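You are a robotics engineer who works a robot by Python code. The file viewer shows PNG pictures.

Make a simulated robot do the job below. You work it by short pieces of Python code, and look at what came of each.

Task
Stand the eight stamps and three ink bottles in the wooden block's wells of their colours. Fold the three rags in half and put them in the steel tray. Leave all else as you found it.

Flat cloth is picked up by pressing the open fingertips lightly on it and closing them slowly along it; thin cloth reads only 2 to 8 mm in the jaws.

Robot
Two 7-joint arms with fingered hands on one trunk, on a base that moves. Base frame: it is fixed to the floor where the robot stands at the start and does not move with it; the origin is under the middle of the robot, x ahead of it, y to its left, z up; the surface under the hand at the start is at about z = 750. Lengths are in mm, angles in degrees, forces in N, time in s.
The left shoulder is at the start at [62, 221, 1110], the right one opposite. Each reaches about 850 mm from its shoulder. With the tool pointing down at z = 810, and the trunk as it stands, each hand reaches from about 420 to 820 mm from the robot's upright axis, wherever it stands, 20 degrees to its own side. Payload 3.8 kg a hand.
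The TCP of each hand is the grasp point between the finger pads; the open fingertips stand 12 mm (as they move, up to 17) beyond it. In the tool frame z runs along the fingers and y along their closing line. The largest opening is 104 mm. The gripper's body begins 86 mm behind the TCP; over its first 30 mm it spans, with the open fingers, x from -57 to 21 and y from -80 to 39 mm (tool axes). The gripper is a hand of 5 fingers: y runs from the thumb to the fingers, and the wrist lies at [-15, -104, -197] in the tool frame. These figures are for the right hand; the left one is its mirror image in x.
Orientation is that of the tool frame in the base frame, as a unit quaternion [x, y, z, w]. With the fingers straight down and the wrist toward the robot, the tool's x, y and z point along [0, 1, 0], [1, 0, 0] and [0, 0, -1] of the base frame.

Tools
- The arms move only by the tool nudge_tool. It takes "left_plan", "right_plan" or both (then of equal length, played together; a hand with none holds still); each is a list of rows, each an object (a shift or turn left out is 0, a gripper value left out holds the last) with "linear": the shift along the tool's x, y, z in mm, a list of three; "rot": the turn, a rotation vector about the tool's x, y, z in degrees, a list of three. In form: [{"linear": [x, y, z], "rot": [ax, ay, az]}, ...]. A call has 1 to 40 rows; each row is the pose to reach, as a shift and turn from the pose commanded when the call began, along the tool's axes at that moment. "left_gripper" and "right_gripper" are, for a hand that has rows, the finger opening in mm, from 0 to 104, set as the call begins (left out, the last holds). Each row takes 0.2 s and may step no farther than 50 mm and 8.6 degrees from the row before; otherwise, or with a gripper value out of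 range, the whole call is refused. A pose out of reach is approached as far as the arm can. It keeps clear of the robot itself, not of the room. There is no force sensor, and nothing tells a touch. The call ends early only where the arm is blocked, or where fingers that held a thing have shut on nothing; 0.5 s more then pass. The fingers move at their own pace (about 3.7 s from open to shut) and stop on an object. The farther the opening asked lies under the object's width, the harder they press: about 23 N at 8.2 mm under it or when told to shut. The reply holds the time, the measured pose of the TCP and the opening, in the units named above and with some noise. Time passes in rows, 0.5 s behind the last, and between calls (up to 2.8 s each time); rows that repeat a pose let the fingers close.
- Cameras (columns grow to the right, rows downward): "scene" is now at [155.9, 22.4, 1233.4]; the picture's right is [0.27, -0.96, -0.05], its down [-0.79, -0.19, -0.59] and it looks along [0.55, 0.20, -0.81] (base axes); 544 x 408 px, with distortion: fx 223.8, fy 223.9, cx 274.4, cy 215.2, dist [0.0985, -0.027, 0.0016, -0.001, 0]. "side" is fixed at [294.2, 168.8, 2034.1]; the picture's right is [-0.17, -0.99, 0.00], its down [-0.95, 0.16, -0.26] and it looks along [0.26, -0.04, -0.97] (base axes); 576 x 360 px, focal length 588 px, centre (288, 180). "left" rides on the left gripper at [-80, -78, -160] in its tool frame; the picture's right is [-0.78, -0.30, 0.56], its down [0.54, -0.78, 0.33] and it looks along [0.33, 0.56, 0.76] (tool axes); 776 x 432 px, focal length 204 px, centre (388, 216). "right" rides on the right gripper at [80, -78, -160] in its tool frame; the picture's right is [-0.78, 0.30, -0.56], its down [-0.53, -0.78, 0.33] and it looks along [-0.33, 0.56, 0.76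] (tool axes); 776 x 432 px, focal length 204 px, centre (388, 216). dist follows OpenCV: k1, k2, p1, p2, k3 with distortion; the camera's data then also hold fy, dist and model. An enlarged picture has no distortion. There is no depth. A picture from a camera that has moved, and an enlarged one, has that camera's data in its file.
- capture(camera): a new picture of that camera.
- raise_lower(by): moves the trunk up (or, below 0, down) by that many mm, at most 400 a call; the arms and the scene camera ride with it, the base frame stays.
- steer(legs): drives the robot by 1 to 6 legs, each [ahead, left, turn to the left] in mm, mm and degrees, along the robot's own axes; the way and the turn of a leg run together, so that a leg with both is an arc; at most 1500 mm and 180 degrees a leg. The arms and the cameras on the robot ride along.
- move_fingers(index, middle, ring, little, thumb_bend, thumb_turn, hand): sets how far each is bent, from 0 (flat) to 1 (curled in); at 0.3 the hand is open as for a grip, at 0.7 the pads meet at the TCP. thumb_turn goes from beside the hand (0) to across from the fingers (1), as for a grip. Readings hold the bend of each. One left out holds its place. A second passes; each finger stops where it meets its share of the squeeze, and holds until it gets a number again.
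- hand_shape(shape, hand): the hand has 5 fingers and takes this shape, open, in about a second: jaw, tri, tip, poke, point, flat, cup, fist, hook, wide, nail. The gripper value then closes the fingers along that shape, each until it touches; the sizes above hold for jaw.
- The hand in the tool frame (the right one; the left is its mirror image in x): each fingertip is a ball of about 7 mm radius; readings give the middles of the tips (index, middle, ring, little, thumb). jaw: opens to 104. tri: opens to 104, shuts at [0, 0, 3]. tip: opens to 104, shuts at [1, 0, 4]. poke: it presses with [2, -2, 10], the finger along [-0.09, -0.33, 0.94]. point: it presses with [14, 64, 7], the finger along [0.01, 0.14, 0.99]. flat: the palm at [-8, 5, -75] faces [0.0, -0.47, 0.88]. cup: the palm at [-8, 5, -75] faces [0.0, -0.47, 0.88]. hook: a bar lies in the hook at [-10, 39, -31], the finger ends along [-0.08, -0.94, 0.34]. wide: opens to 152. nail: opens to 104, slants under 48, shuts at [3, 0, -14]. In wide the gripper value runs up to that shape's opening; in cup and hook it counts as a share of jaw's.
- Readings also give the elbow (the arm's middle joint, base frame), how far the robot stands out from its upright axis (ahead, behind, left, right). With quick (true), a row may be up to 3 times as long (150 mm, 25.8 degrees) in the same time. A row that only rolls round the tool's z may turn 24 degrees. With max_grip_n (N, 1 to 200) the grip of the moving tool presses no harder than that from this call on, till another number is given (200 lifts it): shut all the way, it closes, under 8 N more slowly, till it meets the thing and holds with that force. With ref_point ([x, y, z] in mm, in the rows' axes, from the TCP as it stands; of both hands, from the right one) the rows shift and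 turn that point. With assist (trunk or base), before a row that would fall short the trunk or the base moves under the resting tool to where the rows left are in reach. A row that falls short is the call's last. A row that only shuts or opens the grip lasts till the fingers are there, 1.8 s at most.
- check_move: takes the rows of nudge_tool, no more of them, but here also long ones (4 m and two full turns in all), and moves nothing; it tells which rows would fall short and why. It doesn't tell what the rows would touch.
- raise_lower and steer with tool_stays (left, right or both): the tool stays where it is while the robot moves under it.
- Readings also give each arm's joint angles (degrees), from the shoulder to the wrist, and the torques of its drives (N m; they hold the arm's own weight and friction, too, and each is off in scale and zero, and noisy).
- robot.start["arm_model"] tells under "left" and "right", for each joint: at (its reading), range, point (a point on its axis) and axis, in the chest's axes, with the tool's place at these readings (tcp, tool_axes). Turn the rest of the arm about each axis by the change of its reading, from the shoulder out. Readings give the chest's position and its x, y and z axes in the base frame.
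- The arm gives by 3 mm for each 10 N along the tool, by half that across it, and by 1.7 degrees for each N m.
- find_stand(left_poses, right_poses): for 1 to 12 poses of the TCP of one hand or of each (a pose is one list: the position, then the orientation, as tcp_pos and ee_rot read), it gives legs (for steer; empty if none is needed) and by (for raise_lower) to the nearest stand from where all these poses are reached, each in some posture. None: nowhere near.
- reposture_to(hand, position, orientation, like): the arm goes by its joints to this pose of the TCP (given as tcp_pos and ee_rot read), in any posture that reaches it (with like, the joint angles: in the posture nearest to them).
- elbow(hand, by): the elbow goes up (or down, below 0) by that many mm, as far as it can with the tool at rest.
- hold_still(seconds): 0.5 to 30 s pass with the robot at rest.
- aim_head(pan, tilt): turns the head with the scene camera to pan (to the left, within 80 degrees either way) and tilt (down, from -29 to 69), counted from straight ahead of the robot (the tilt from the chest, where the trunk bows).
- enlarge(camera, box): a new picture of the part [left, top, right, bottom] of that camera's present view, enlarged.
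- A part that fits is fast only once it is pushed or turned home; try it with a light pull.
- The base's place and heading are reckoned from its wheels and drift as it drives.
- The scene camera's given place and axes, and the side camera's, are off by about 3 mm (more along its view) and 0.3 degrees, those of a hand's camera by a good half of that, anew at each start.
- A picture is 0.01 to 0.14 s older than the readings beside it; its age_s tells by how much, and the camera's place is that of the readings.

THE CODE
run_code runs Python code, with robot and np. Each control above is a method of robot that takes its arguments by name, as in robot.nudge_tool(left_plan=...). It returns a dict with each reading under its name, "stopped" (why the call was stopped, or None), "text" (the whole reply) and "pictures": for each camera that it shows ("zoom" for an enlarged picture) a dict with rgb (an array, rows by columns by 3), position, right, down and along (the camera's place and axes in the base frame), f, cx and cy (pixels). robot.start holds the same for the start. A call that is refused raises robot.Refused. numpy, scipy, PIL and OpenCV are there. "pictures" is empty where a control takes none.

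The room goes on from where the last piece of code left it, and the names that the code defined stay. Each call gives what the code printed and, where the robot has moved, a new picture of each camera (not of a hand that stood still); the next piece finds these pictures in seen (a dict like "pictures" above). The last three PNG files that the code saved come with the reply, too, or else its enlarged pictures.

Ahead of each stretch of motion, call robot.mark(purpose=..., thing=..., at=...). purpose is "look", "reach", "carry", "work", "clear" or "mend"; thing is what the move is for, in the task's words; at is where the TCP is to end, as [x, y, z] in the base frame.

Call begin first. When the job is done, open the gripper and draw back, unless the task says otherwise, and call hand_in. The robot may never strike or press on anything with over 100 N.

Request:
begin()

```text
The code runs in /workdir/runs/start0.
clock: 0.0
left_tcp_pos: [400.9, 303.9, 895.1]
left_ee_rot: [0.706, 0.708, 0.004, 0.0]
left_grip_width: 103.7
left_shape: jaw
left_bend: [0.3, 0.3, 0.3, 0.3, 0.3, 0.97]
left_fingertips: [[-5.5, 57.6, 2.9], [11.0, 58.9, 3.8], [28.2, 59.8, 0.8], [42.9, 56.7, -19.0], [0.2, -59.5, 2.1]]
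left_joint angles: [2.0, 37.7, 20.4, 143.5, 40.6, -97.7, 19.3]
left_joint torques: [4.35, 9.31, 3.89, 2.89, -0.42, 0.86, 0.05]
left_elbow: [56.9, 408.0, 883.9]
right_tcp_pos: [416.8, -95.7, 954.9]
right_ee_rot: [0.705, 0.709, -0.003, -0.003]
right_grip_width: 103.7
right_shape: jaw
right_bend: [0.3, 0.3, 0.3, 0.3, 0.3, 0.97]
right_fingertips: [[6.5, 58.2, 3.5], [-10.2, 59.9, 4.4], [-28.2, 58.9, -0.1], [-42.6, 56.8, -19.1], [0.0, -59.7, 2.0]]
right_joint angles: [85.8, 49.7, -66.9, 138.4, 55.3, -100.1, 78.5]
right_joint torques: [11.47, 0.56, 5.27, -0.9, -0.46, 0.21, 0.11]
right_elbow: [268.1, -426.1, 1068.1]
trunk travel left (down, up): [-192.0, 265.0]
robot x, y, heading: [-3.5, -2.8, 0.1]
stands out: [500.0, 380.0, 480.0, 490.0]
chest position: [23.5, 0.0, 1117.2]
chest axes: [[0.9831, 0.0, -0.1832], [0.0, 1.0, 0.0], [0.1832, 0.0, 0.9831]]
head pan, tilt: [15.8, 43.9]
at 0 s; pictures: scene, right, left, side
```

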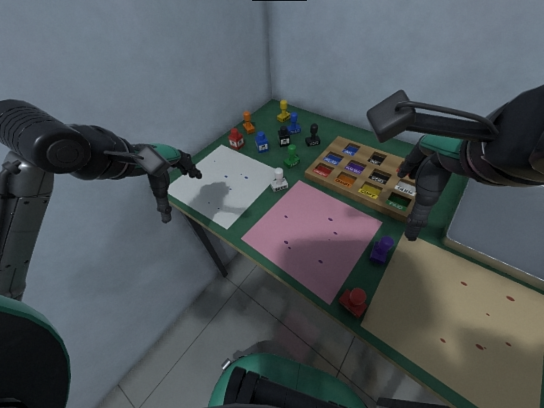

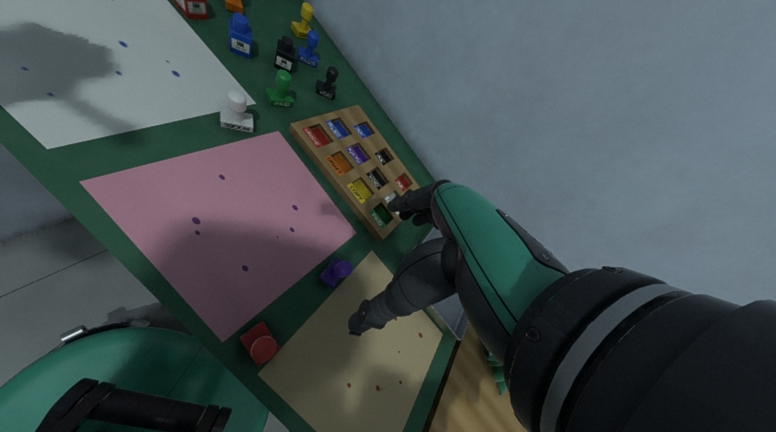

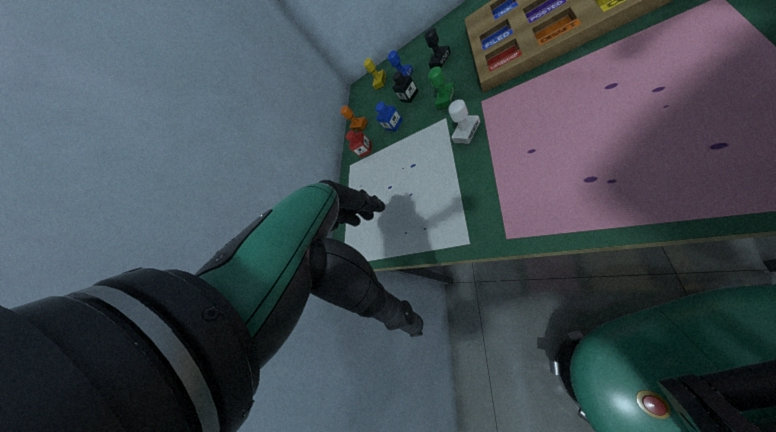

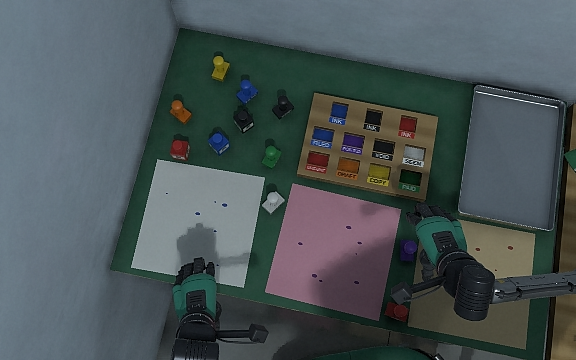

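```python
import json
print({k:(v if k not in('pictures',) else None) for k,v in robot.start.items() if k!='text'})
for k,p in robot.start['pictures'].items():
    print(k,{a:b for a,b in p.items() if a!='rgb'})
r=robot.enlarge(camera='side',box=[140,30,320,180])
r2=robot.enlarge(camera='side',box=[280,80,460,215])
r3=robot.enlarge(camera='side',box=[240,170,440,340])
```

```text
{'stopped': None, 'clock': 0.0, 'left_tcp_pos': [400.9, 303.9, 895.1], 'left_ee_rot': [0.706, 0.708, 0.004, 0.0], 'left_grip_width': 103.7, 'left_shape': 'jaw', 'left_bend': [0.3, 0.3, 0.3, 0.3, 0.3, 0.97], 'left_fingertips': [[-5.5, 57.6, 2.9], [11.0, 58.9, 3.8], [28.2, 59.8, 0.8], [42.9, 56.7, -19.0], [0.2, -59.5, 2.1]], 'left_joint angles': [2.0, 37.7, 20.4, 143.5, 40.6, -97.7, 19.3], 'left_joint torques': [4.35, 9.31, 3.89, 2.89, -0.42, 0.86, 0.05], 'left_elbow': [56.9, 408.0, 883.9], 'right_tcp_pos': [416.8, -95.7, 954.9], 'right_ee_rot': [0.705, 0.709, -0.003, -0.003], 'right_grip_width': 103.7, 'right_shape': 'jaw', 'right_bend': [0.3, 0.3, 0.3, 0.3, 0.3, 0.97], 'right_fingertips': [[6.5, 58.2, 3.5], [-10.2, 59.9, 4.4], [-28.2, 58.9, -0.1], [-42.6, 56.8, -19.1], [0.0, -59.7, 2.0]], 'right_joint angles': [85.8, 49.7, -66.9, 138.4, 55.3, -100.1, 78.5], 'right_joint torques': [11.47, 0.56, 5.27, -0.9, -0.46, 0.21, 0.11], 'right_elbow': [268.1, -426.1, 1068.1], 'trunk travel left (down, up)': [-192.0, 265.0], 'robot x, y, heading': [-3.5, -2.8, 0.1], 'stands out': [500.0, 380.0, 480.0, 490.0], 'chest position': [23.5, 0.0, 1117.2], 'chest axes': [[0.9831, 0.0, -0.1832], [0.0, 1.0, 0.0], [0.1832, 0.0, 0.9831]], 'head pan, tilt': [15.8, 43.9], 'pictures': None, 'arm_model': {'left': {'at': [2.04, 37.75, 20.35, 143.51, 40.62, -97.65, 19.27], 'range': [[-66.0, 170.0], [-23.0, 147.0], [-147.0, 147.0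], [2.0, 144.0], [-164.0, 164.0], [-115.0, 115.0], [-172.0, 172.0]], 'point': [[39.7, 152.0, 0.2], [39.7, 221.1, 0.2], [42.2, 274.7, -69.0], [75.5, 408.0, -223.2], [153.7, 390.8, -149.2], [271.9, 317.5, 25.1], [312.7, 317.8, -11.8]], 'axis': [[0.0, -1.0, 0.0], [0.9994, 0.0, 0.0357], [-0.0283, -0.6122, 0.7902], [0.3681, -0.7413, -0.5612], [-0.5299, 0.3287, -0.7818], [-0.218, -0.9437, -0.249], [-0.7417, -0.0057, 0.6707]], 'slides': [False, False, False, False, False, False, False], 'tcp': [411.7, 303.8, -148.9], 'tool_axes': [[-0.0036, 1.0, 0.0045], [0.982, 0.0026, 0.1887], [0.1887, 0.0051, -0.982]]}, 'right': {'at': [85.77, 49.66, -66.85, 138.36, 55.27, -100.08, 78.47], 'range': [[-66.0, 170.0], [-23.0, 147.0], [-147.0, 147.0], [2.0, 144.0], [-164.0, 164.0], [-115.0, 115.0], [-172.0, 172.0]], 'point': [[39.7, -152.1, 0.2], [39.7, -221.1, 0.2], [96.3, -287.9, -4.0], [249.8, -426.1, -3.6], [278.7, -326.7, 30.5], [278.9, -111.4, 88.9], [319.2, -111.3, 51.4]], 'axis': [[0.0, -1.0, 0.0], [-0.0735, 0.0, -0.9973], [0.6456, -0.7622, -0.0476], [-0.2312, -0.2545, 0.939], [0.0012, 0.9651, 0.2619], [0.6678, -0.1957, 0.7181], [0.7326, 0.0024, -0.6807]], 'slides': [False, False, False, False, False, False, False], 'tcp': [416.3, -96.0, -87.0], 'tool_axes': [[-0.0047, 1.0, -0.0015], [0.9845, 0.0048, 0.1755], [0.1755, -0.0007, -0.9845]]}}}
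scene {'position': array([ 155.9,   22.4, 1233.4]), 'right': array([ 0.2674, -0.9623, -0.0498]), 'down': array([-0.7878, -0.1886, -0.5863]), 'along': array([ 0.5548,  0.196 , -0.8086]), 'f': 223.8, 'cx': 274.4, 'cy': 215.2, 'fy': 223.9, 'dist': array([ 0.0985, -0.027 ,  0.0016, -0.001 ,  0.    ]), 'model': 'radial', 'age_s': 0.03}
right {'position': array([ 340.5,  -15.2, 1115. ]), 'right': array([ 0.3037, -0.7741,  0.5555]), 'down': array([-0.7767, -0.5388, -0.3262]), 'along': array([ 0.5518, -0.3325, -0.7649]), 'f': 204.3, 'cx': 388.0, 'cy': 216.0, 'age_s': 0.023}
left {'position': array([ 323.1,  222.3, 1053.8]), 'right': array([-0.2909, -0.7742, -0.5621]), 'down': array([-0.776 ,  0.5346, -0.3348]), 'along': array([ 0.5597,  0.3388, -0.7563]), 'f': 204.3, 'cx': 388.0, 'cy': 216.0, 'age_s': 0.031}
side {'position': array([ 294.2,  168.8, 2034.1]), 'right': array([-0.1664, -0.9861,  0.    ]), 'down': array([-0.9522,  0.1607, -0.2597]), 'along': array([ 0.2561, -0.0432, -0.9657]), 'f': 587.8, 'cx': 288.0, 'cy': 180.0, 'age_s': 0.104}
at 0 s; pictures: 002_zoom.png, 003_zoom.png, 004_zoom.png
```

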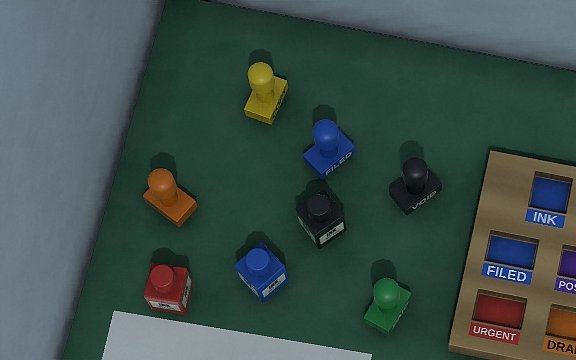

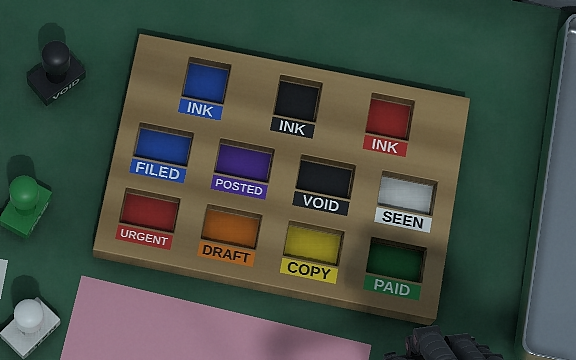

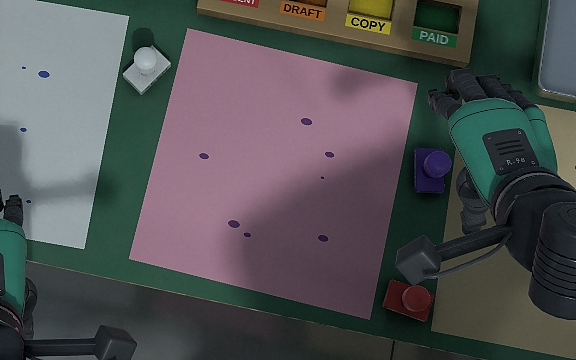

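```python
import cv2
from PIL import Image, ImageDraw
from scipy.spatial.transform import Rotation as R
np.set_printoptions(precision=1,suppress=True,linewidth=150)
P0=robot.start['pictures']
def ray(p,u,v):
    x=(u-p['cx'])/p['f']; y=(v-p['cy'])/p.get('fy',p['f'])
    if p.get('dist') is not None:
        K=np.eye(3)
        xy=cv2.undistortPoints(np.array([[[x,y]]],float),K,np.array(p['dist'],float))[0,0]; x,y=xy
    d=np.array(p['right'])*x+np.array(p['down'])*y+np.array(p['along'])
    return np.array(p['position'],float),d/np.linalg.norm(d)
def onz(p,u,v,z):
    o,d=ray(p,u,v); return o+d*(z-o[2])/d[2]
def proj(p,X):
    X=np.atleast_2d(np.array(X,float))-np.array(p['position'])
    c=np.stack([X@p['right'],X@p['down'],X@p['along']],1)
    x=c[:,0]/c[:,2]; y=c[:,1]/c[:,2]
    if p.get('dist') is not None:
        k1,k2,p1,p2,k3=p['dist']; r2=x*x+y*y; q=1+k1*r2+k2*r2*r2+k3*r2**3
        x,y=x*q+2*p1*x*y+p2*(r2+2*x*x), y*q+p1*(r2+2*y*y)+2*p2*x*y
    return np.stack([p['cx']+p['f']*x,p['cy']+p.get('fy',p['f'])*y],1)
def tri(obs):
    A=np.zeros((3,3));b=np.zeros(3)
    for p,u,v in obs:
        o,d=ray(p,u,v);M=np.eye(3)-np.outer(d,d);A+=M;b+=M@o
    X=np.linalg.solve(A,b)
    res=[np.linalg.norm(np.cross(X-ray(p,u,v)[0],ray(p,u,v)[1])) for p,u,v in obs]
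    return X,np.array(res)
def zoom(cam,box):
    return robot.enlarge(camera=cam,box=[int(b) for b in box])['pictures']['zoom']
def show(p,name,s=2,gain=1.0,pts=None,lines=None,crop=None,grid=0):
    a=np.clip(p['rgb'].astype(float)*gain,0,255).astype(np.uint8)
    x0=y0=0
    if crop is not None:
        x0,y0,x1,y1=crop; a=a[y0:y1,x0:x1]
    im=Image.fromarray(a).resize((int(a.shape[1]*s),int(a.shape[0]*s)),Image.BICUBIC)
    d=ImageDraw.Draw(im)
    f=lambda uv:((uv[0]-x0+.5)*s-.5,(uv[1]-y0+.5)*s-.5)
    if pts is not None:
        for uv in proj(p,pts):
            u,v=f(uv); d.ellipse([u-2,v-2,u+2,v+2],outline=(0,255,255))
    if lines is not None:
        for L in lines:
            d.line([f(uv) for uv in proj(p,L)],fill=(0,255,255),width=1)
    im.save(name); return im
Z={}
Z['s_blk']=zoom('side',[290,85,450,205])
Z['s_a']=zoom('side',[160,45,260,120])
Z['s_b']=zoom('side',[160,100,260,175])
for k in Z: print(k,Z[k]['rgb'].shape,{a:b for a,b in Z[k].items() if a!='rgb'})
for k in Z: show(Z[k],k+'.png',2,1.4)
```

```text
s_blk (360, 576, 3) {'position': array([ 294.2,  168.8, 2034.1]), 'right': array([-0.2, -1. ,  0. ]), 'down': array([-1. ,  0.2, -0.3]), 'along': array([ 0.3, -0. , -1. ]), 'f': 1763.3, 'cx': 42.0, 'cy': 285.0, 'age_s': 0.104}
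s_a (360, 576, 3) {'position': array([ 294.2,  168.8, 2034.1]), 'right': array([-0.2, -1. ,  0. ]), 'down': array([-1. ,  0.2, -0.3]), 'along': array([ 0.3, -0. , -1. ]), 'f': 2821.3, 'cx': 662.4, 'cy': 648.0, 'age_s': 0.104}
s_b (360, 576, 3) {'position': array([ 294.2,  168.8, 2034.1]), 'right': array([-0.2, -1. ,  0. ]), 'down': array([-1. ,  0.2, -0.3]), 'along': array([ 0.3, -0. , -1. ]), 'f': 2821.3, 'cx': 662.4, 'cy': 384.0, 'age_s': 0.104}
at 0 s; pictures: s_blk.png, s_a.png, s_b.png
```

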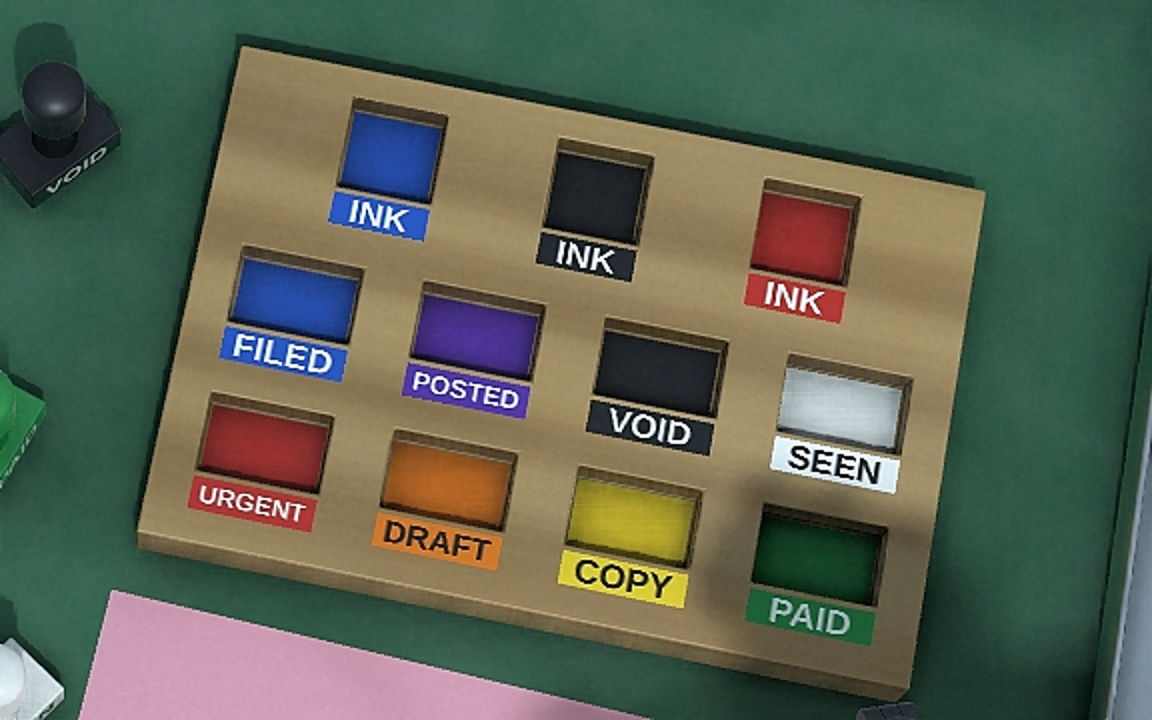

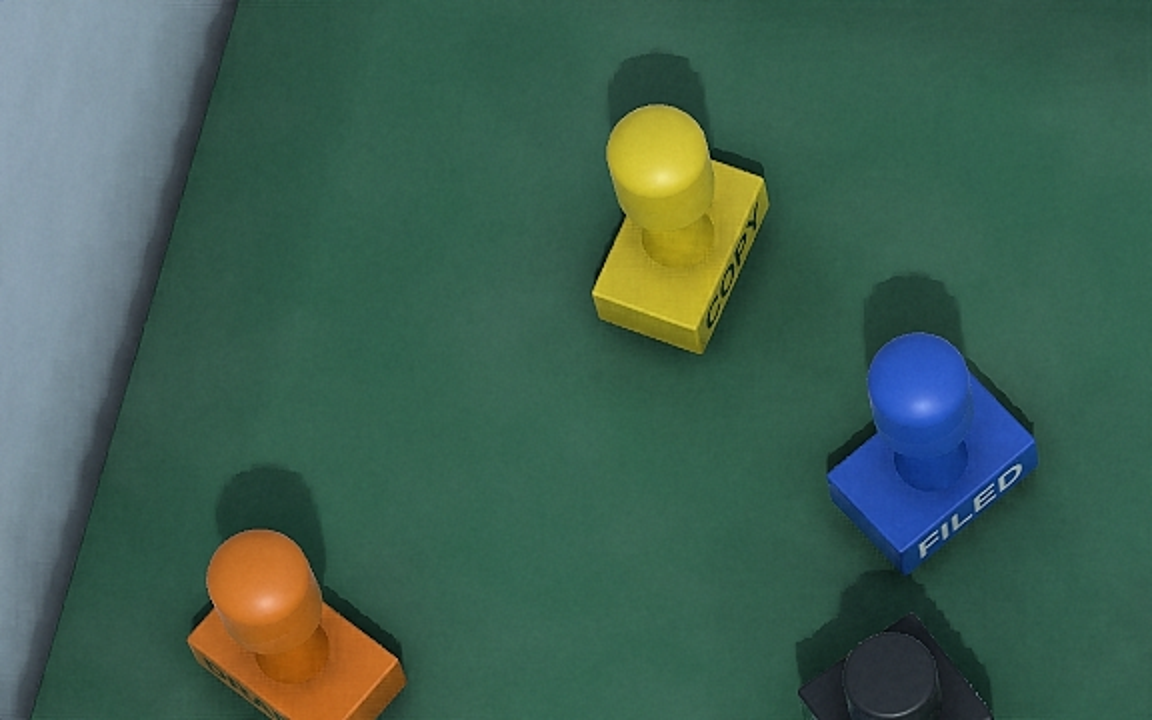

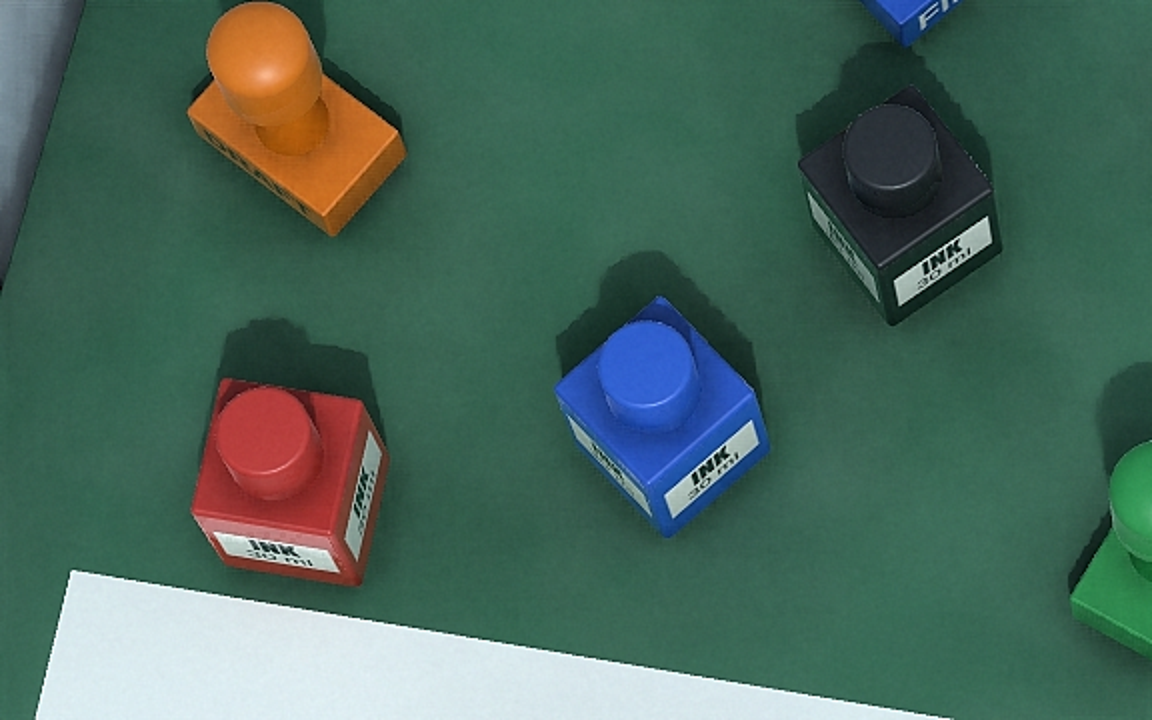

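```python
np.set_printoptions(precision=2,suppress=True,linewidth=150)
Z['c_obj']=zoom('scene',[220,95,330,200])
Z['c_blk']=zoom('scene',[295,125,425,225])
Z['l_obj']=zoom('left',[335,20,505,165])
for k in ['c_obj','c_blk','l_obj']: 
    print(k,Z[k]['rgb'].shape,{a:b for a,b in Z[k].items() if a!='rgb'})
    show(Z[k],k+'.png',2,1.6)
```

```text
c_obj (410, 544, 3) {'position': array([ 155.9,   22.4, 1233.4]), 'right': array([ 0.27, -0.96, -0.05]), 'down': array([-0.79, -0.19, -0.59]), 'along': array([ 0.55,  0.2 , -0.81]), 'f': 895.8, 'cx': 269.3, 'cy': 470.1, 'age_s': 0.03}
c_blk (410, 544, 3) {'position': array([ 155.9,   22.4, 1233.4]), 'right': array([ 0.27, -0.96, -0.05]), 'down': array([-0.79, -0.19, -0.59]), 'along': array([ 0.55,  0.2 , -0.81]), 'f': 929.0, 'cx': -72.2, 'cy': 369.0, 'age_s': 0.03}
l_obj (432, 776, 3) {'position': array([ 323.1,  222.3, 1053.8]), 'right': array([-0.29, -0.77, -0.56]), 'down': array([-0.78,  0.53, -0.33]), 'along': array([ 0.56,  0.34, -0.76]), 'f': 608.7, 'cx': 292.7, 'cy': 583.9, 'age_s': 0.031}
at 0 s; pictures: c_obj.png, c_blk.png, l_obj.png
```

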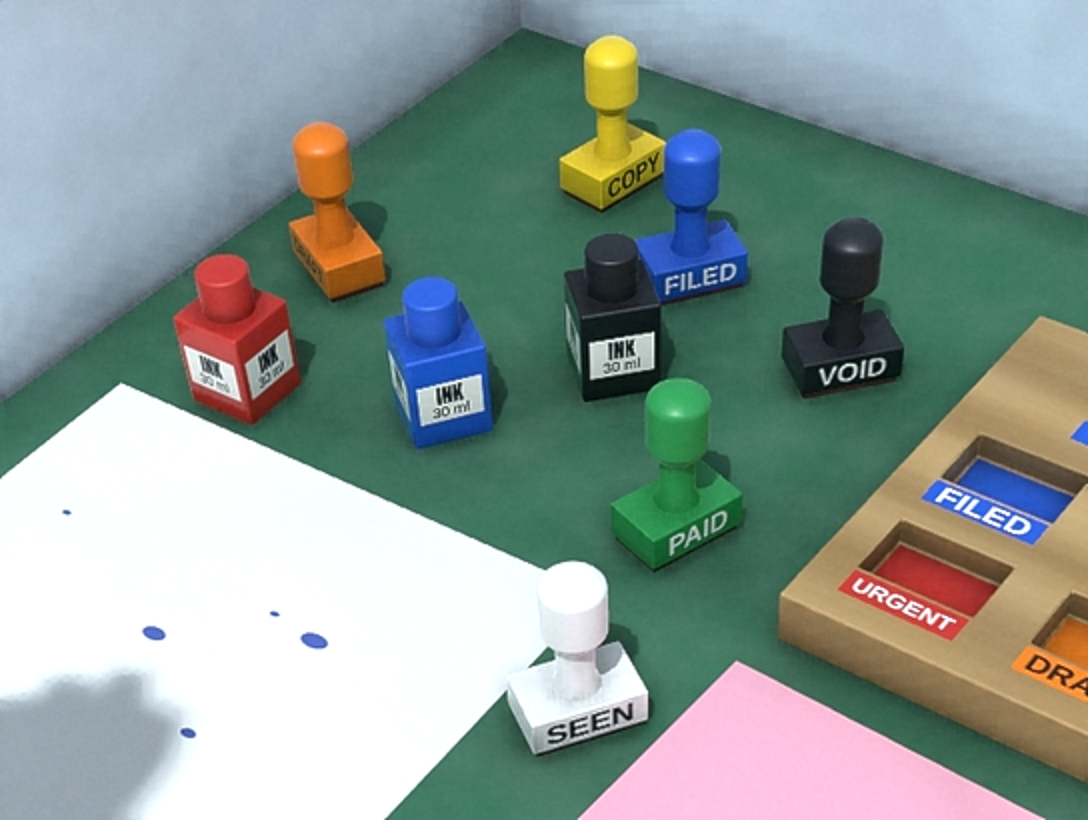

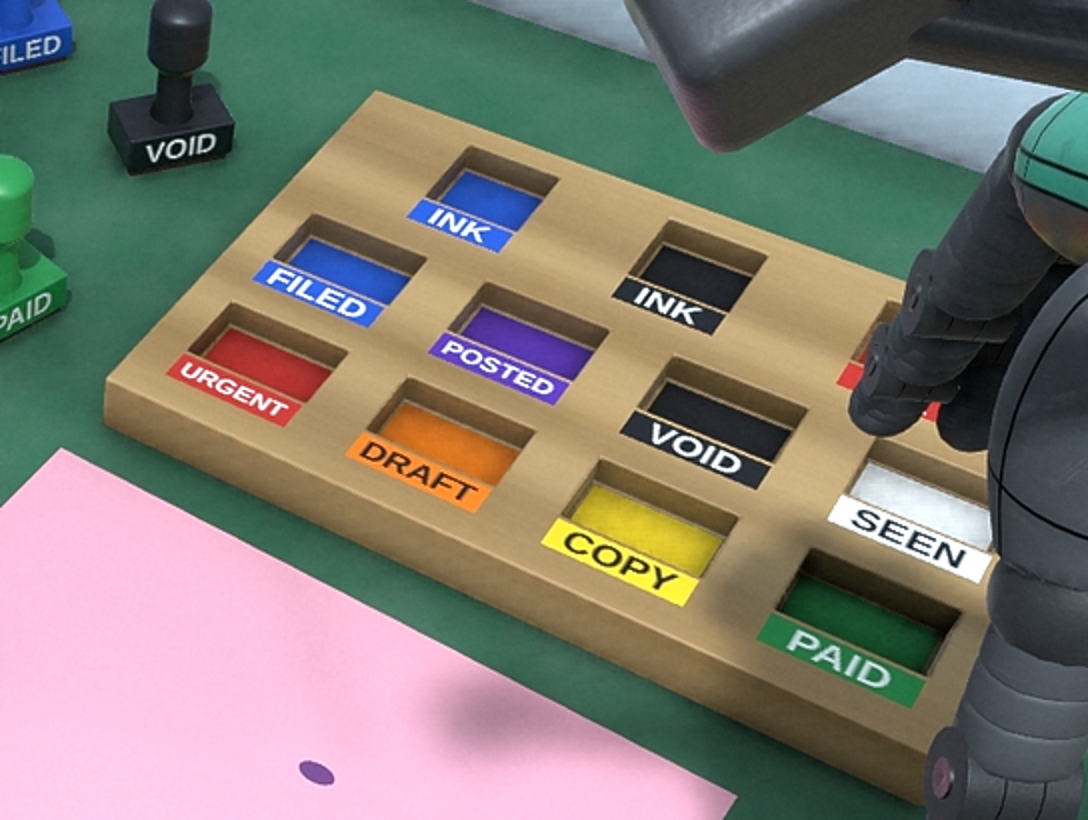

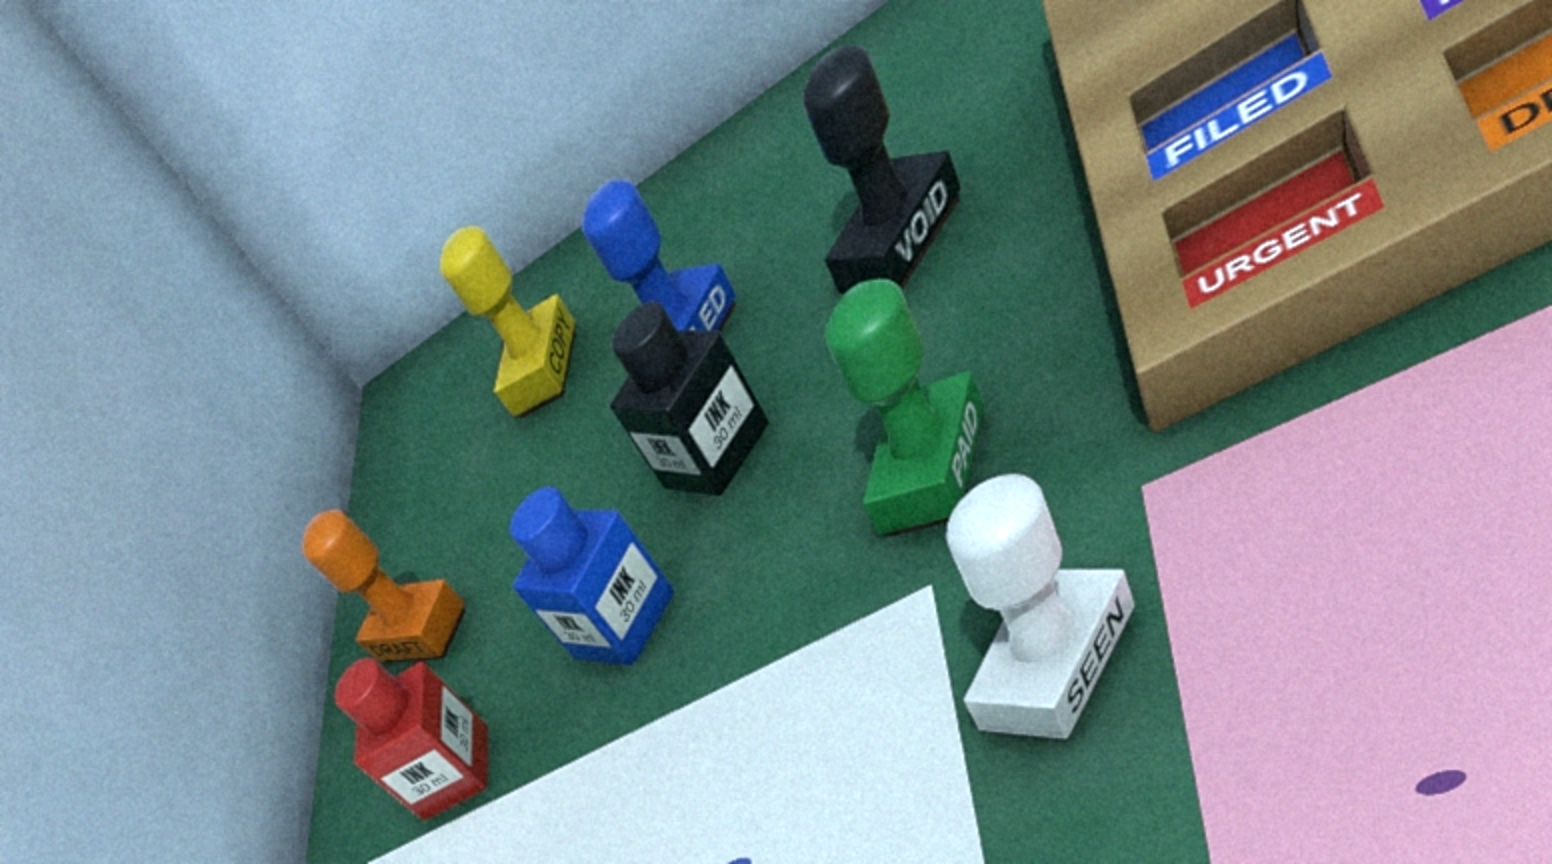

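```python
Z['r_blk']=zoom('right',[265,95,455,245])
Z['l_blk']=zoom('left',[455,0,675,110])
Z['r_obj']=zoom('right',[170,0,390,140])
for k in ['r_blk','l_blk','r_obj']: 
    print(k,Z[k]['rgb'].shape,{a:b for a,b in Z[k].items() if a!='rgb'})
    show(Z[k],k+'.png',2,1.6)
```

```text
r_blk (432, 776, 3) {'position': array([ 340.5,  -15.2, 1115. ]), 'right': array([ 0.3 , -0.77,  0.56]), 'down': array([-0.78, -0.54, -0.33]), 'along': array([ 0.55, -0.33, -0.76]), 'f': 588.4, 'cx': 468.6, 'cy': 348.5, 'age_s': 0.023}
l_blk (432, 776, 3) {'position': array([ 323.1,  222.3, 1053.8]), 'right': array([-0.29, -0.77, -0.56]), 'down': array([-0.78,  0.53, -0.33]), 'along': array([ 0.56,  0.34, -0.76]), 'f': 720.7, 'cx': -236.3, 'cy': 761.9, 'age_s': 0.031}
r_obj (432, 776, 3) {'position': array([ 340.5,  -15.2, 1115. ]), 'right': array([ 0.3 , -0.77,  0.56]), 'down': array([-0.78, -0.54, -0.33]), 'along': array([ 0.55, -0.33, -0.76]), 'f': 630.5, 'cx': 721.3, 'cy': 666.5, 'age_s': 0.023}
at 0 s; pictures: r_blk.png, l_blk.png, r_obj.png
```

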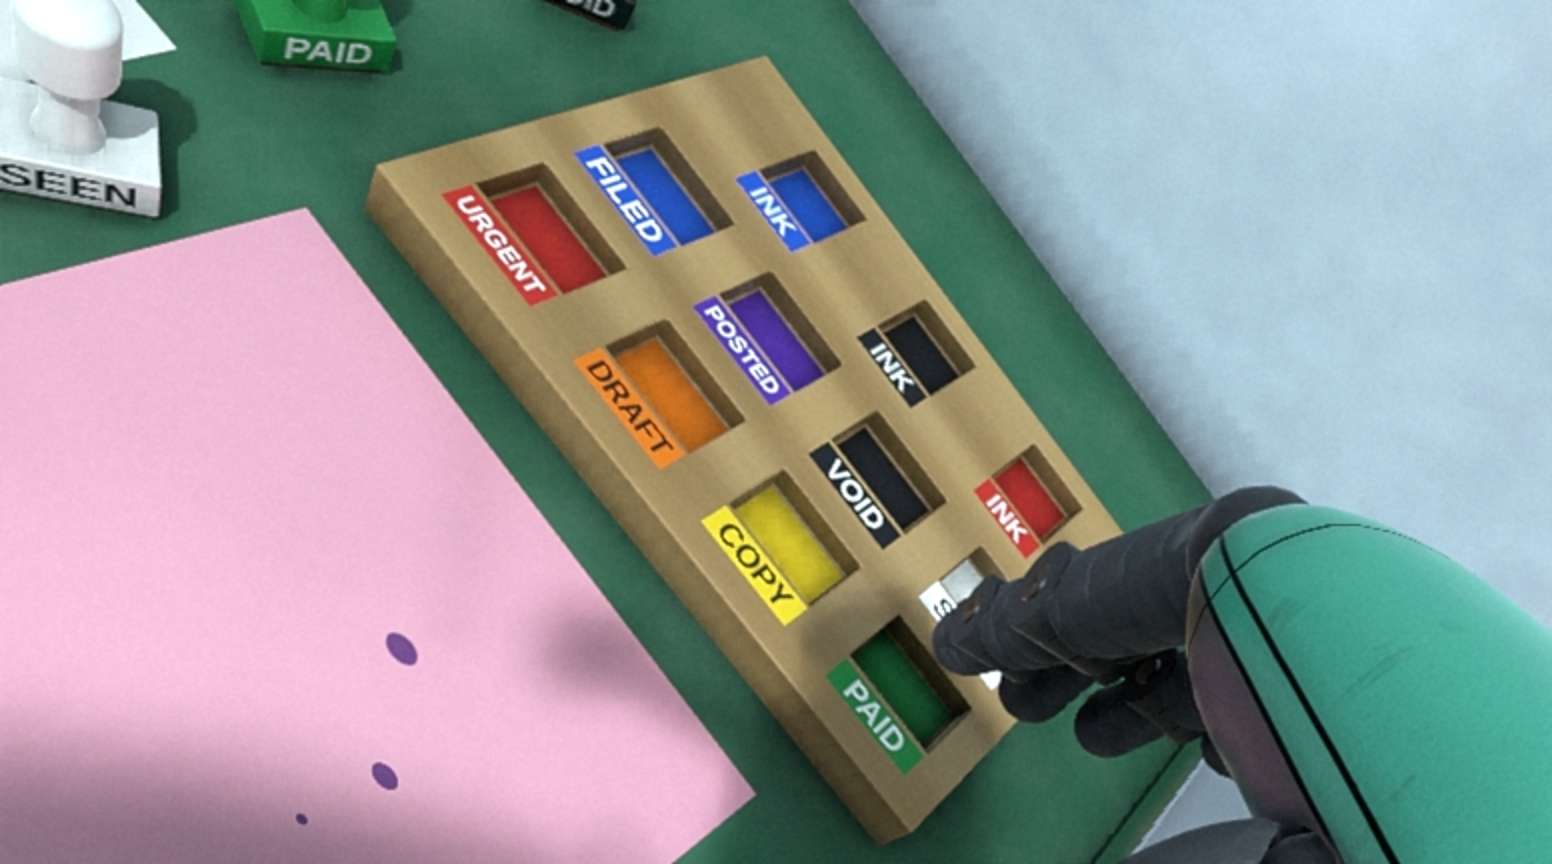

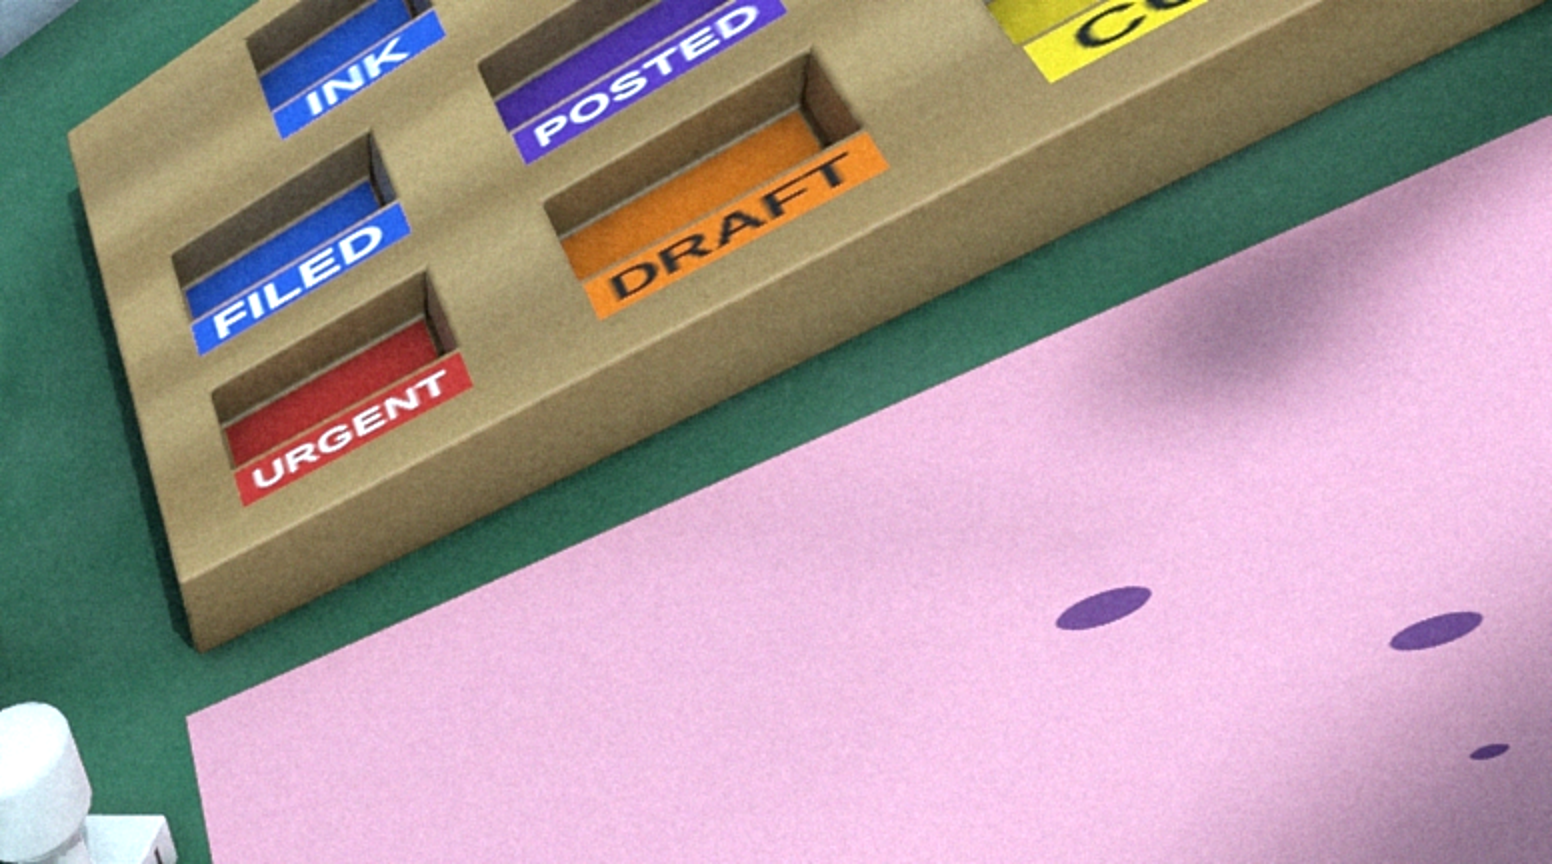

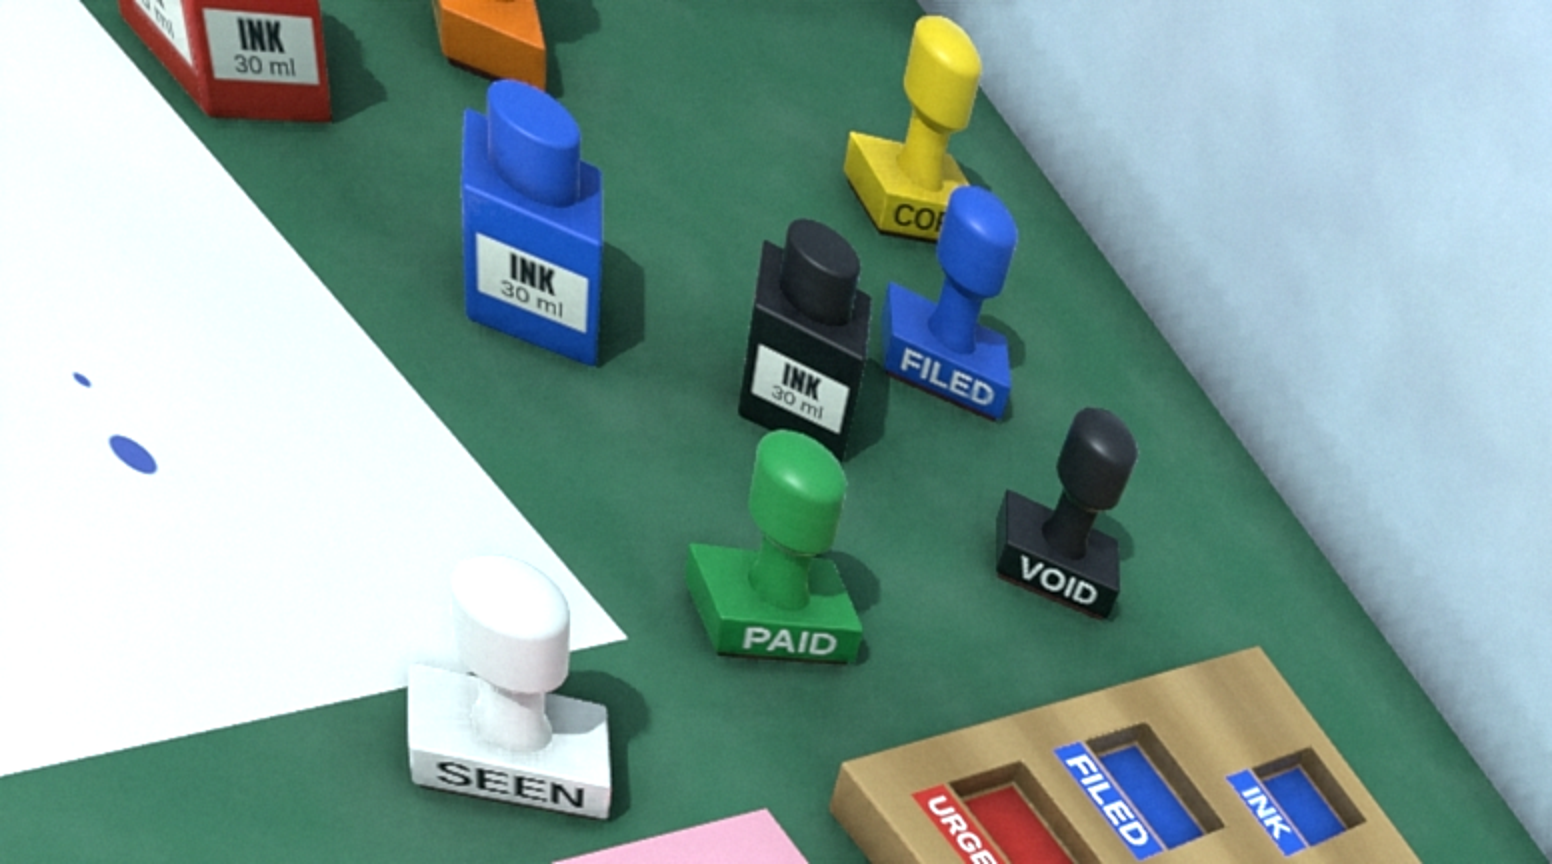

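```python
Z['s_pr']=zoom('side',[350,230,450,330])
Z['c_pr']=zoom('scene',[310,225,440,325])
Z['s_tray']=zoom('side',[400,75,576,245])
for k in ['s_pr','c_pr','s_tray']: 
    print(k,Z[k]['rgb'].shape,{a:b for a,b in Z[k].items() if a!='rgb'})
    show(Z[k],k+'.png',2,1.6)
```

```text
s_pr (360, 576, 3) {'position': array([ 294.2,  168.8, 2034.1]), 'right': array([-0.17, -0.99,  0.  ]), 'down': array([-0.95,  0.16, -0.26]), 'along': array([ 0.26, -0.04, -0.97]), 'f': 2115.9, 'cx': -115.2, 'cy': -180.0, 'age_s': 0.104}
c_pr (410, 544, 3) {'position': array([ 155.9,   22.4, 1233.4]), 'right': array([ 0.27, -0.96, -0.05]), 'down': array([-0.79, -0.19, -0.59]), 'along': array([ 0.55,  0.2 , -0.81]), 'f': 937.3, 'cx': -134.0, 'cy': -38.7, 'age_s': 0.03}
s_tray (360, 576, 3) {'position': array([ 294.2,  168.8, 2034.1]), 'right': array([-0.17, -0.99,  0.  ]), 'down': array([-0.95,  0.16, -0.26]), 'along': array([ 0.26, -0.04, -0.97]), 'f': 1244.7, 'cx': -33.9, 'cy': 222.4, 'age_s': 0.104}
at 0 s; pictures: s_pr.png, c_pr.png, s_tray.png
```

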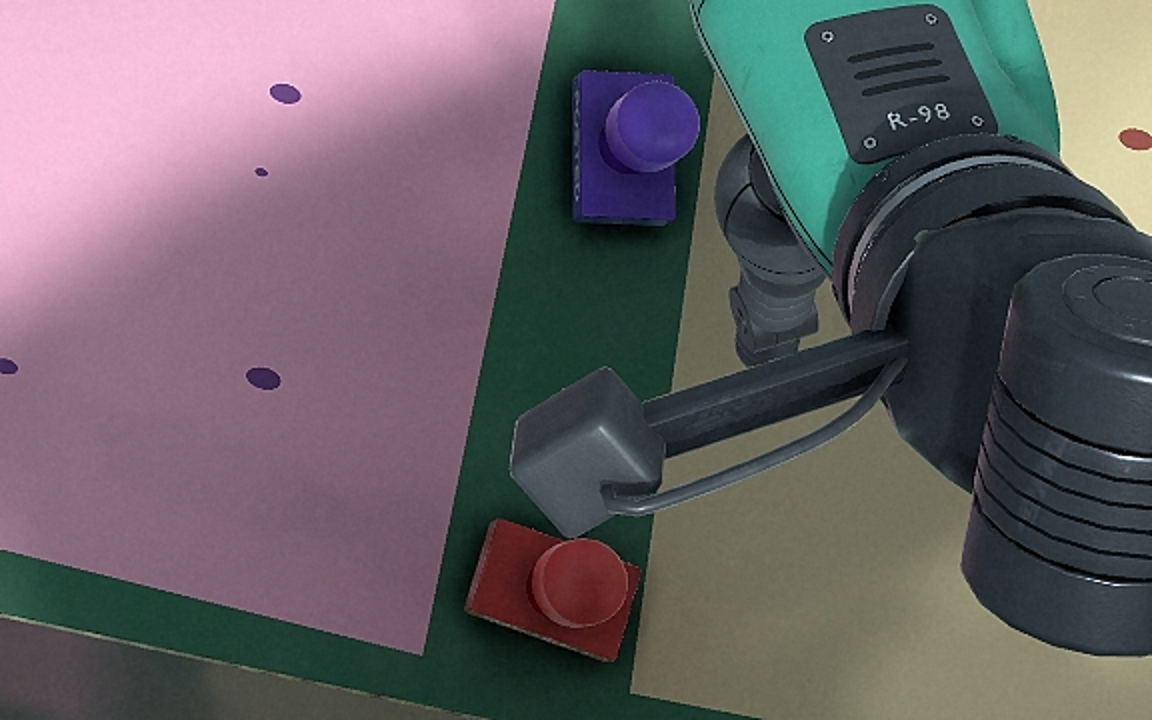

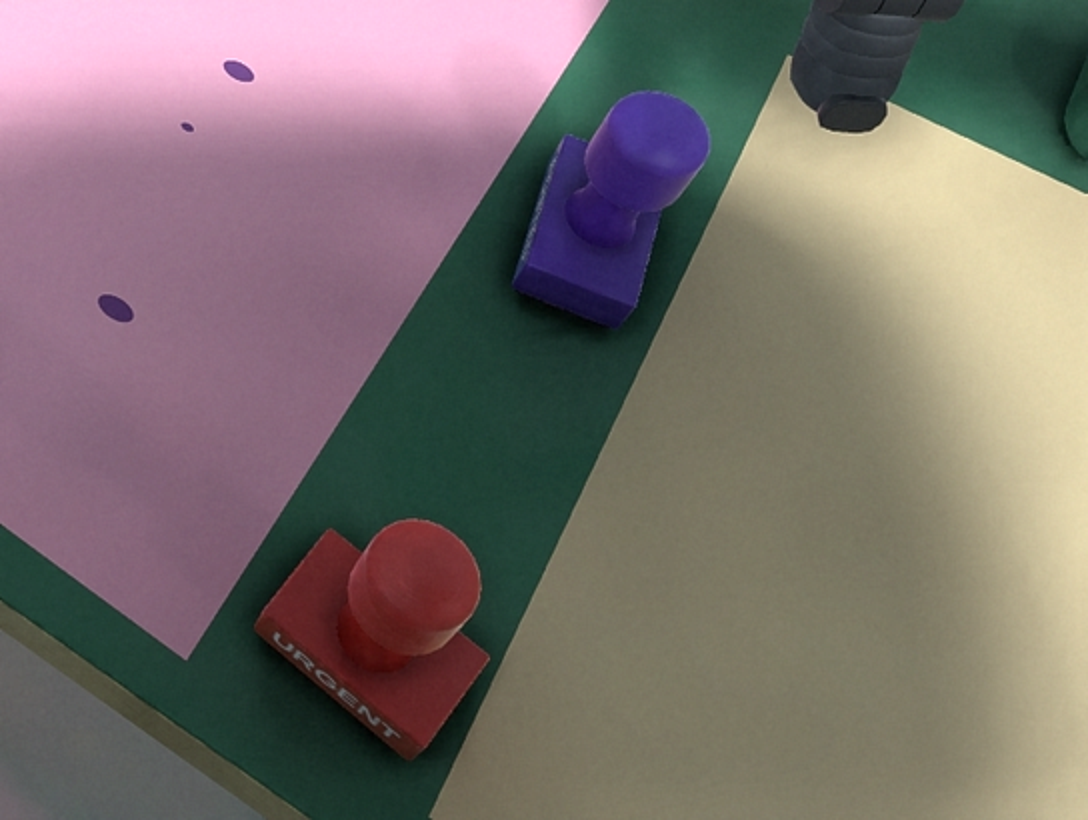

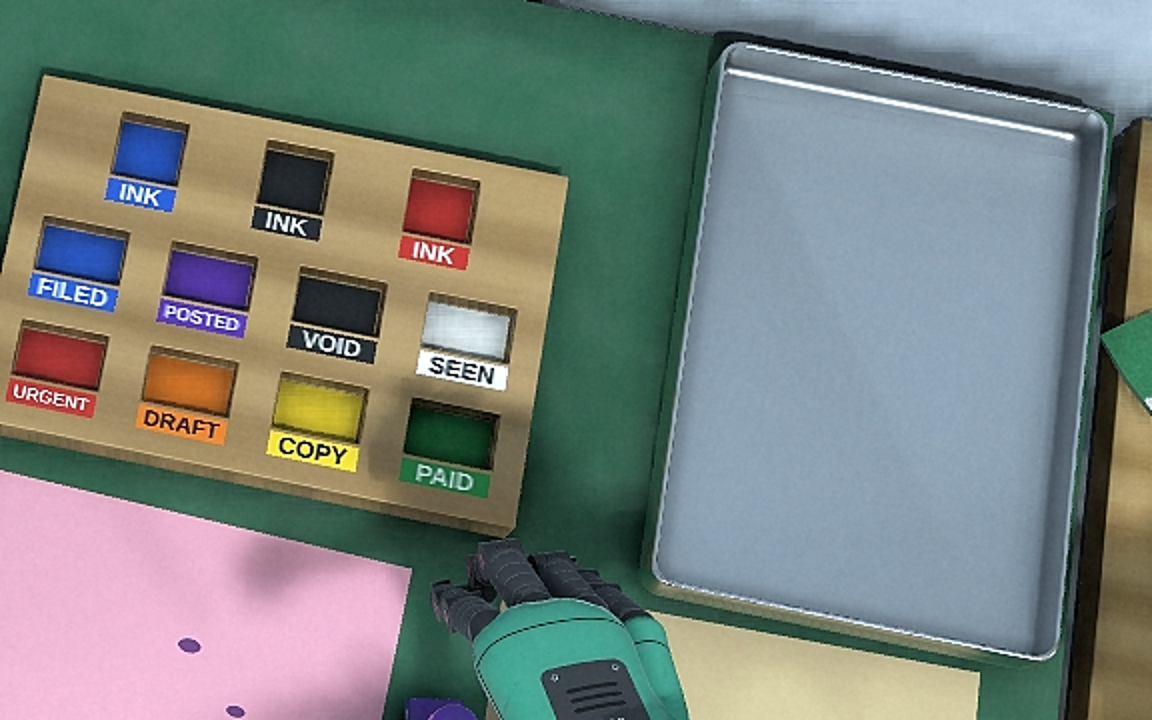

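```python
F={
'blk_fl':[('s_blk',241,46),('c_blk',376,91),('r_blk',766,57),('l_blk',69,133)],
'blk_nl':[('s_blk',139,530),('c_blk',107,379),('r_blk',378,166),('l_blk',181,583)],
'blk_nl_b':[('s_blk',139,547),('c_blk',105,424),('r_blk',367,212),('l_blk',200,652)],
'blk_nr':[('s_blk',909,687),('r_blk',911,831)],
'pink_fl':[('s_blk',112,590),('c_blk',61,448),('r_blk',307,208),('l_blk',187,717)],
'pink_fr':[('s_tray',411,569),('c_blk',737,797),('r_blk',755,794)],
'urg_fl':[('s_blk',211,393),('c_blk',232,303),('r_blk',543,163),('l_blk',211,394)],
'urg_fr':[('s_blk',335,416),('c_blk',348,352),('r_blk',626,268),('l_blk',427,270)],
'draft_fl':[('s_blk',395,429),('c_blk',408,379),('r_blk',666,320),('l_blk',544,204)],
'draft_fr':[('s_blk',518,452),('c_blk',534,430),('r_blk',745,420),('l_blk',811,50)],
'filed_fl':[('s_blk',243,246),('c_blk',315,214),('r_blk',659,128),('l_blk',171,256)],
'filed_fr':[('s_blk',365,268),('c_blk',426,258),('r_blk',733,225),('l_blk',371,130)],
'inkb_fl':[('s_blk',354,97),('c_blk',470,146),('r_blk',814,151),('l_blk',246,39)],
'paid_fl':[('s_blk',763,503),('c_blk',812,547),('r_blk',897,616)],
'paid_fr':[('s_blk',889,527),('c_blk',962,612),('r_blk',971,710)],
'white_fl':[('s_b',71,570),('c_obj',121,383)],
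'white_fr':[('l_obj',932,586),('r_obj',627,638)],
'pink_nr':[('s_pr',423,655),('c_pr',188,659)],
'pink_dot':[('s_pr',285,93),('c_pr',238,71),('r_blk',385,776),('l_blk',1436,631)],
'pink_dot2':[('s_pr',263,378),('c_pr',115,308)],
'redb_t':[('s_b',341,533),('c_obj',237,345),('l_obj',424,663)][:2],
'redb_b':[('s_b',360,586),('c_obj',252,421),('l_obj',487,788),('r_obj',208,115)],
'blueb_t':[('s_b',649,476),('c_obj',399,371),('l_obj',587,597),('r_obj',464,183)],
'blueb_b':[('s_b',668,536),('c_obj',417,447),('l_obj',631,665),('r_obj',468,318)],
'yel_t':[('s_a',696,327),('c_obj',601,181),('l_obj',557,366)],
'yel_b':[('s_a',703,353),('c_obj',602,210),('l_obj',563,392),('r_obj',880,233)],
}
for k,o in F.items():
    X,res=tri([(Z[n],u/2,v/2) for n,u,v in o]); print(k,X,res)
```

```text
blk_fl [823.91  20.59 776.45] [2.37 3.99 7.41 8.61]
blk_nl [640.63  92.41 775.49] [2.72 3.31 6.33 8.57]
blk_nl_b [640.24  91.88 753.92] [2.53 3.41 6.9  9.28]
blk_nr [ 537.08 -179.74  763.15] [1.92 1.92]
pink_fl [625.38 104.68 754.03] [2.48 3.26 6.06 8.71]
pink_fr [ 524.54 -124.86  753.24] [0.95 3.14 3.96]
urg_fl [688.53  56.58 775.75] [2.54 3.82 6.53 8.29]
urg_fr [672.38  12.74 775.09] [2.99 3.34 6.33 7.96]
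draft_fl [664.19  -8.83 774.36] [2.86 3.45 6.12 8.13]
draft_fr [647.9  -52.38 774.24] [2.98 3.27 6.15 7.52]
filed_fl [744.03  34.57 775.77] [2.73 4.32 7.17 8.73]
filed_fr [727.73  -8.9  775.36] [3.21 3.24 7.24 8.14]
inkb_fl [796.72 -18.09 775.75] [2.84 4.03 7.34 8.71]
paid_fl [ 611.27 -140.18  773.76] [0.9  4.01 4.86]
paid_fr [ 595.15 -184.23  772.53] [1.14 3.74 4.74]
white_fl [731.41 396.5  753.6 ] [0.29 0.29]
white_fr [648.46 166.87 754.39] [7.12 7.12]
pink_nr [296.89 -27.52 755.23] [1.12 1.12]
pink_dot [469.83 -18.61 749.83] [2.92 2.8  4.81 7.28]
pink_dot2 [383.8    3.19 754.48] [0.89 0.89]
redb_t [715.83 327.45 794.1 ] [0.21 0.21]
redb_b [712.88 330.07 758.52] [1.73 2.95 8.26 8.42]
blueb_t [715.24 258.18 793.63] [3.73 1.03 4.63 5.71]
blueb_b [713.88 257.69 757.08] [2.24 3.28 9.14 8.01]
yel_t [893.63 222.8  774.4 ] [0.56 2.7  3.14]
yel_b [892.36 224.59 758.44] [2.78 3.51 9.33 9.14]
at 0 s; pictures: none, as the robot has not moved
```

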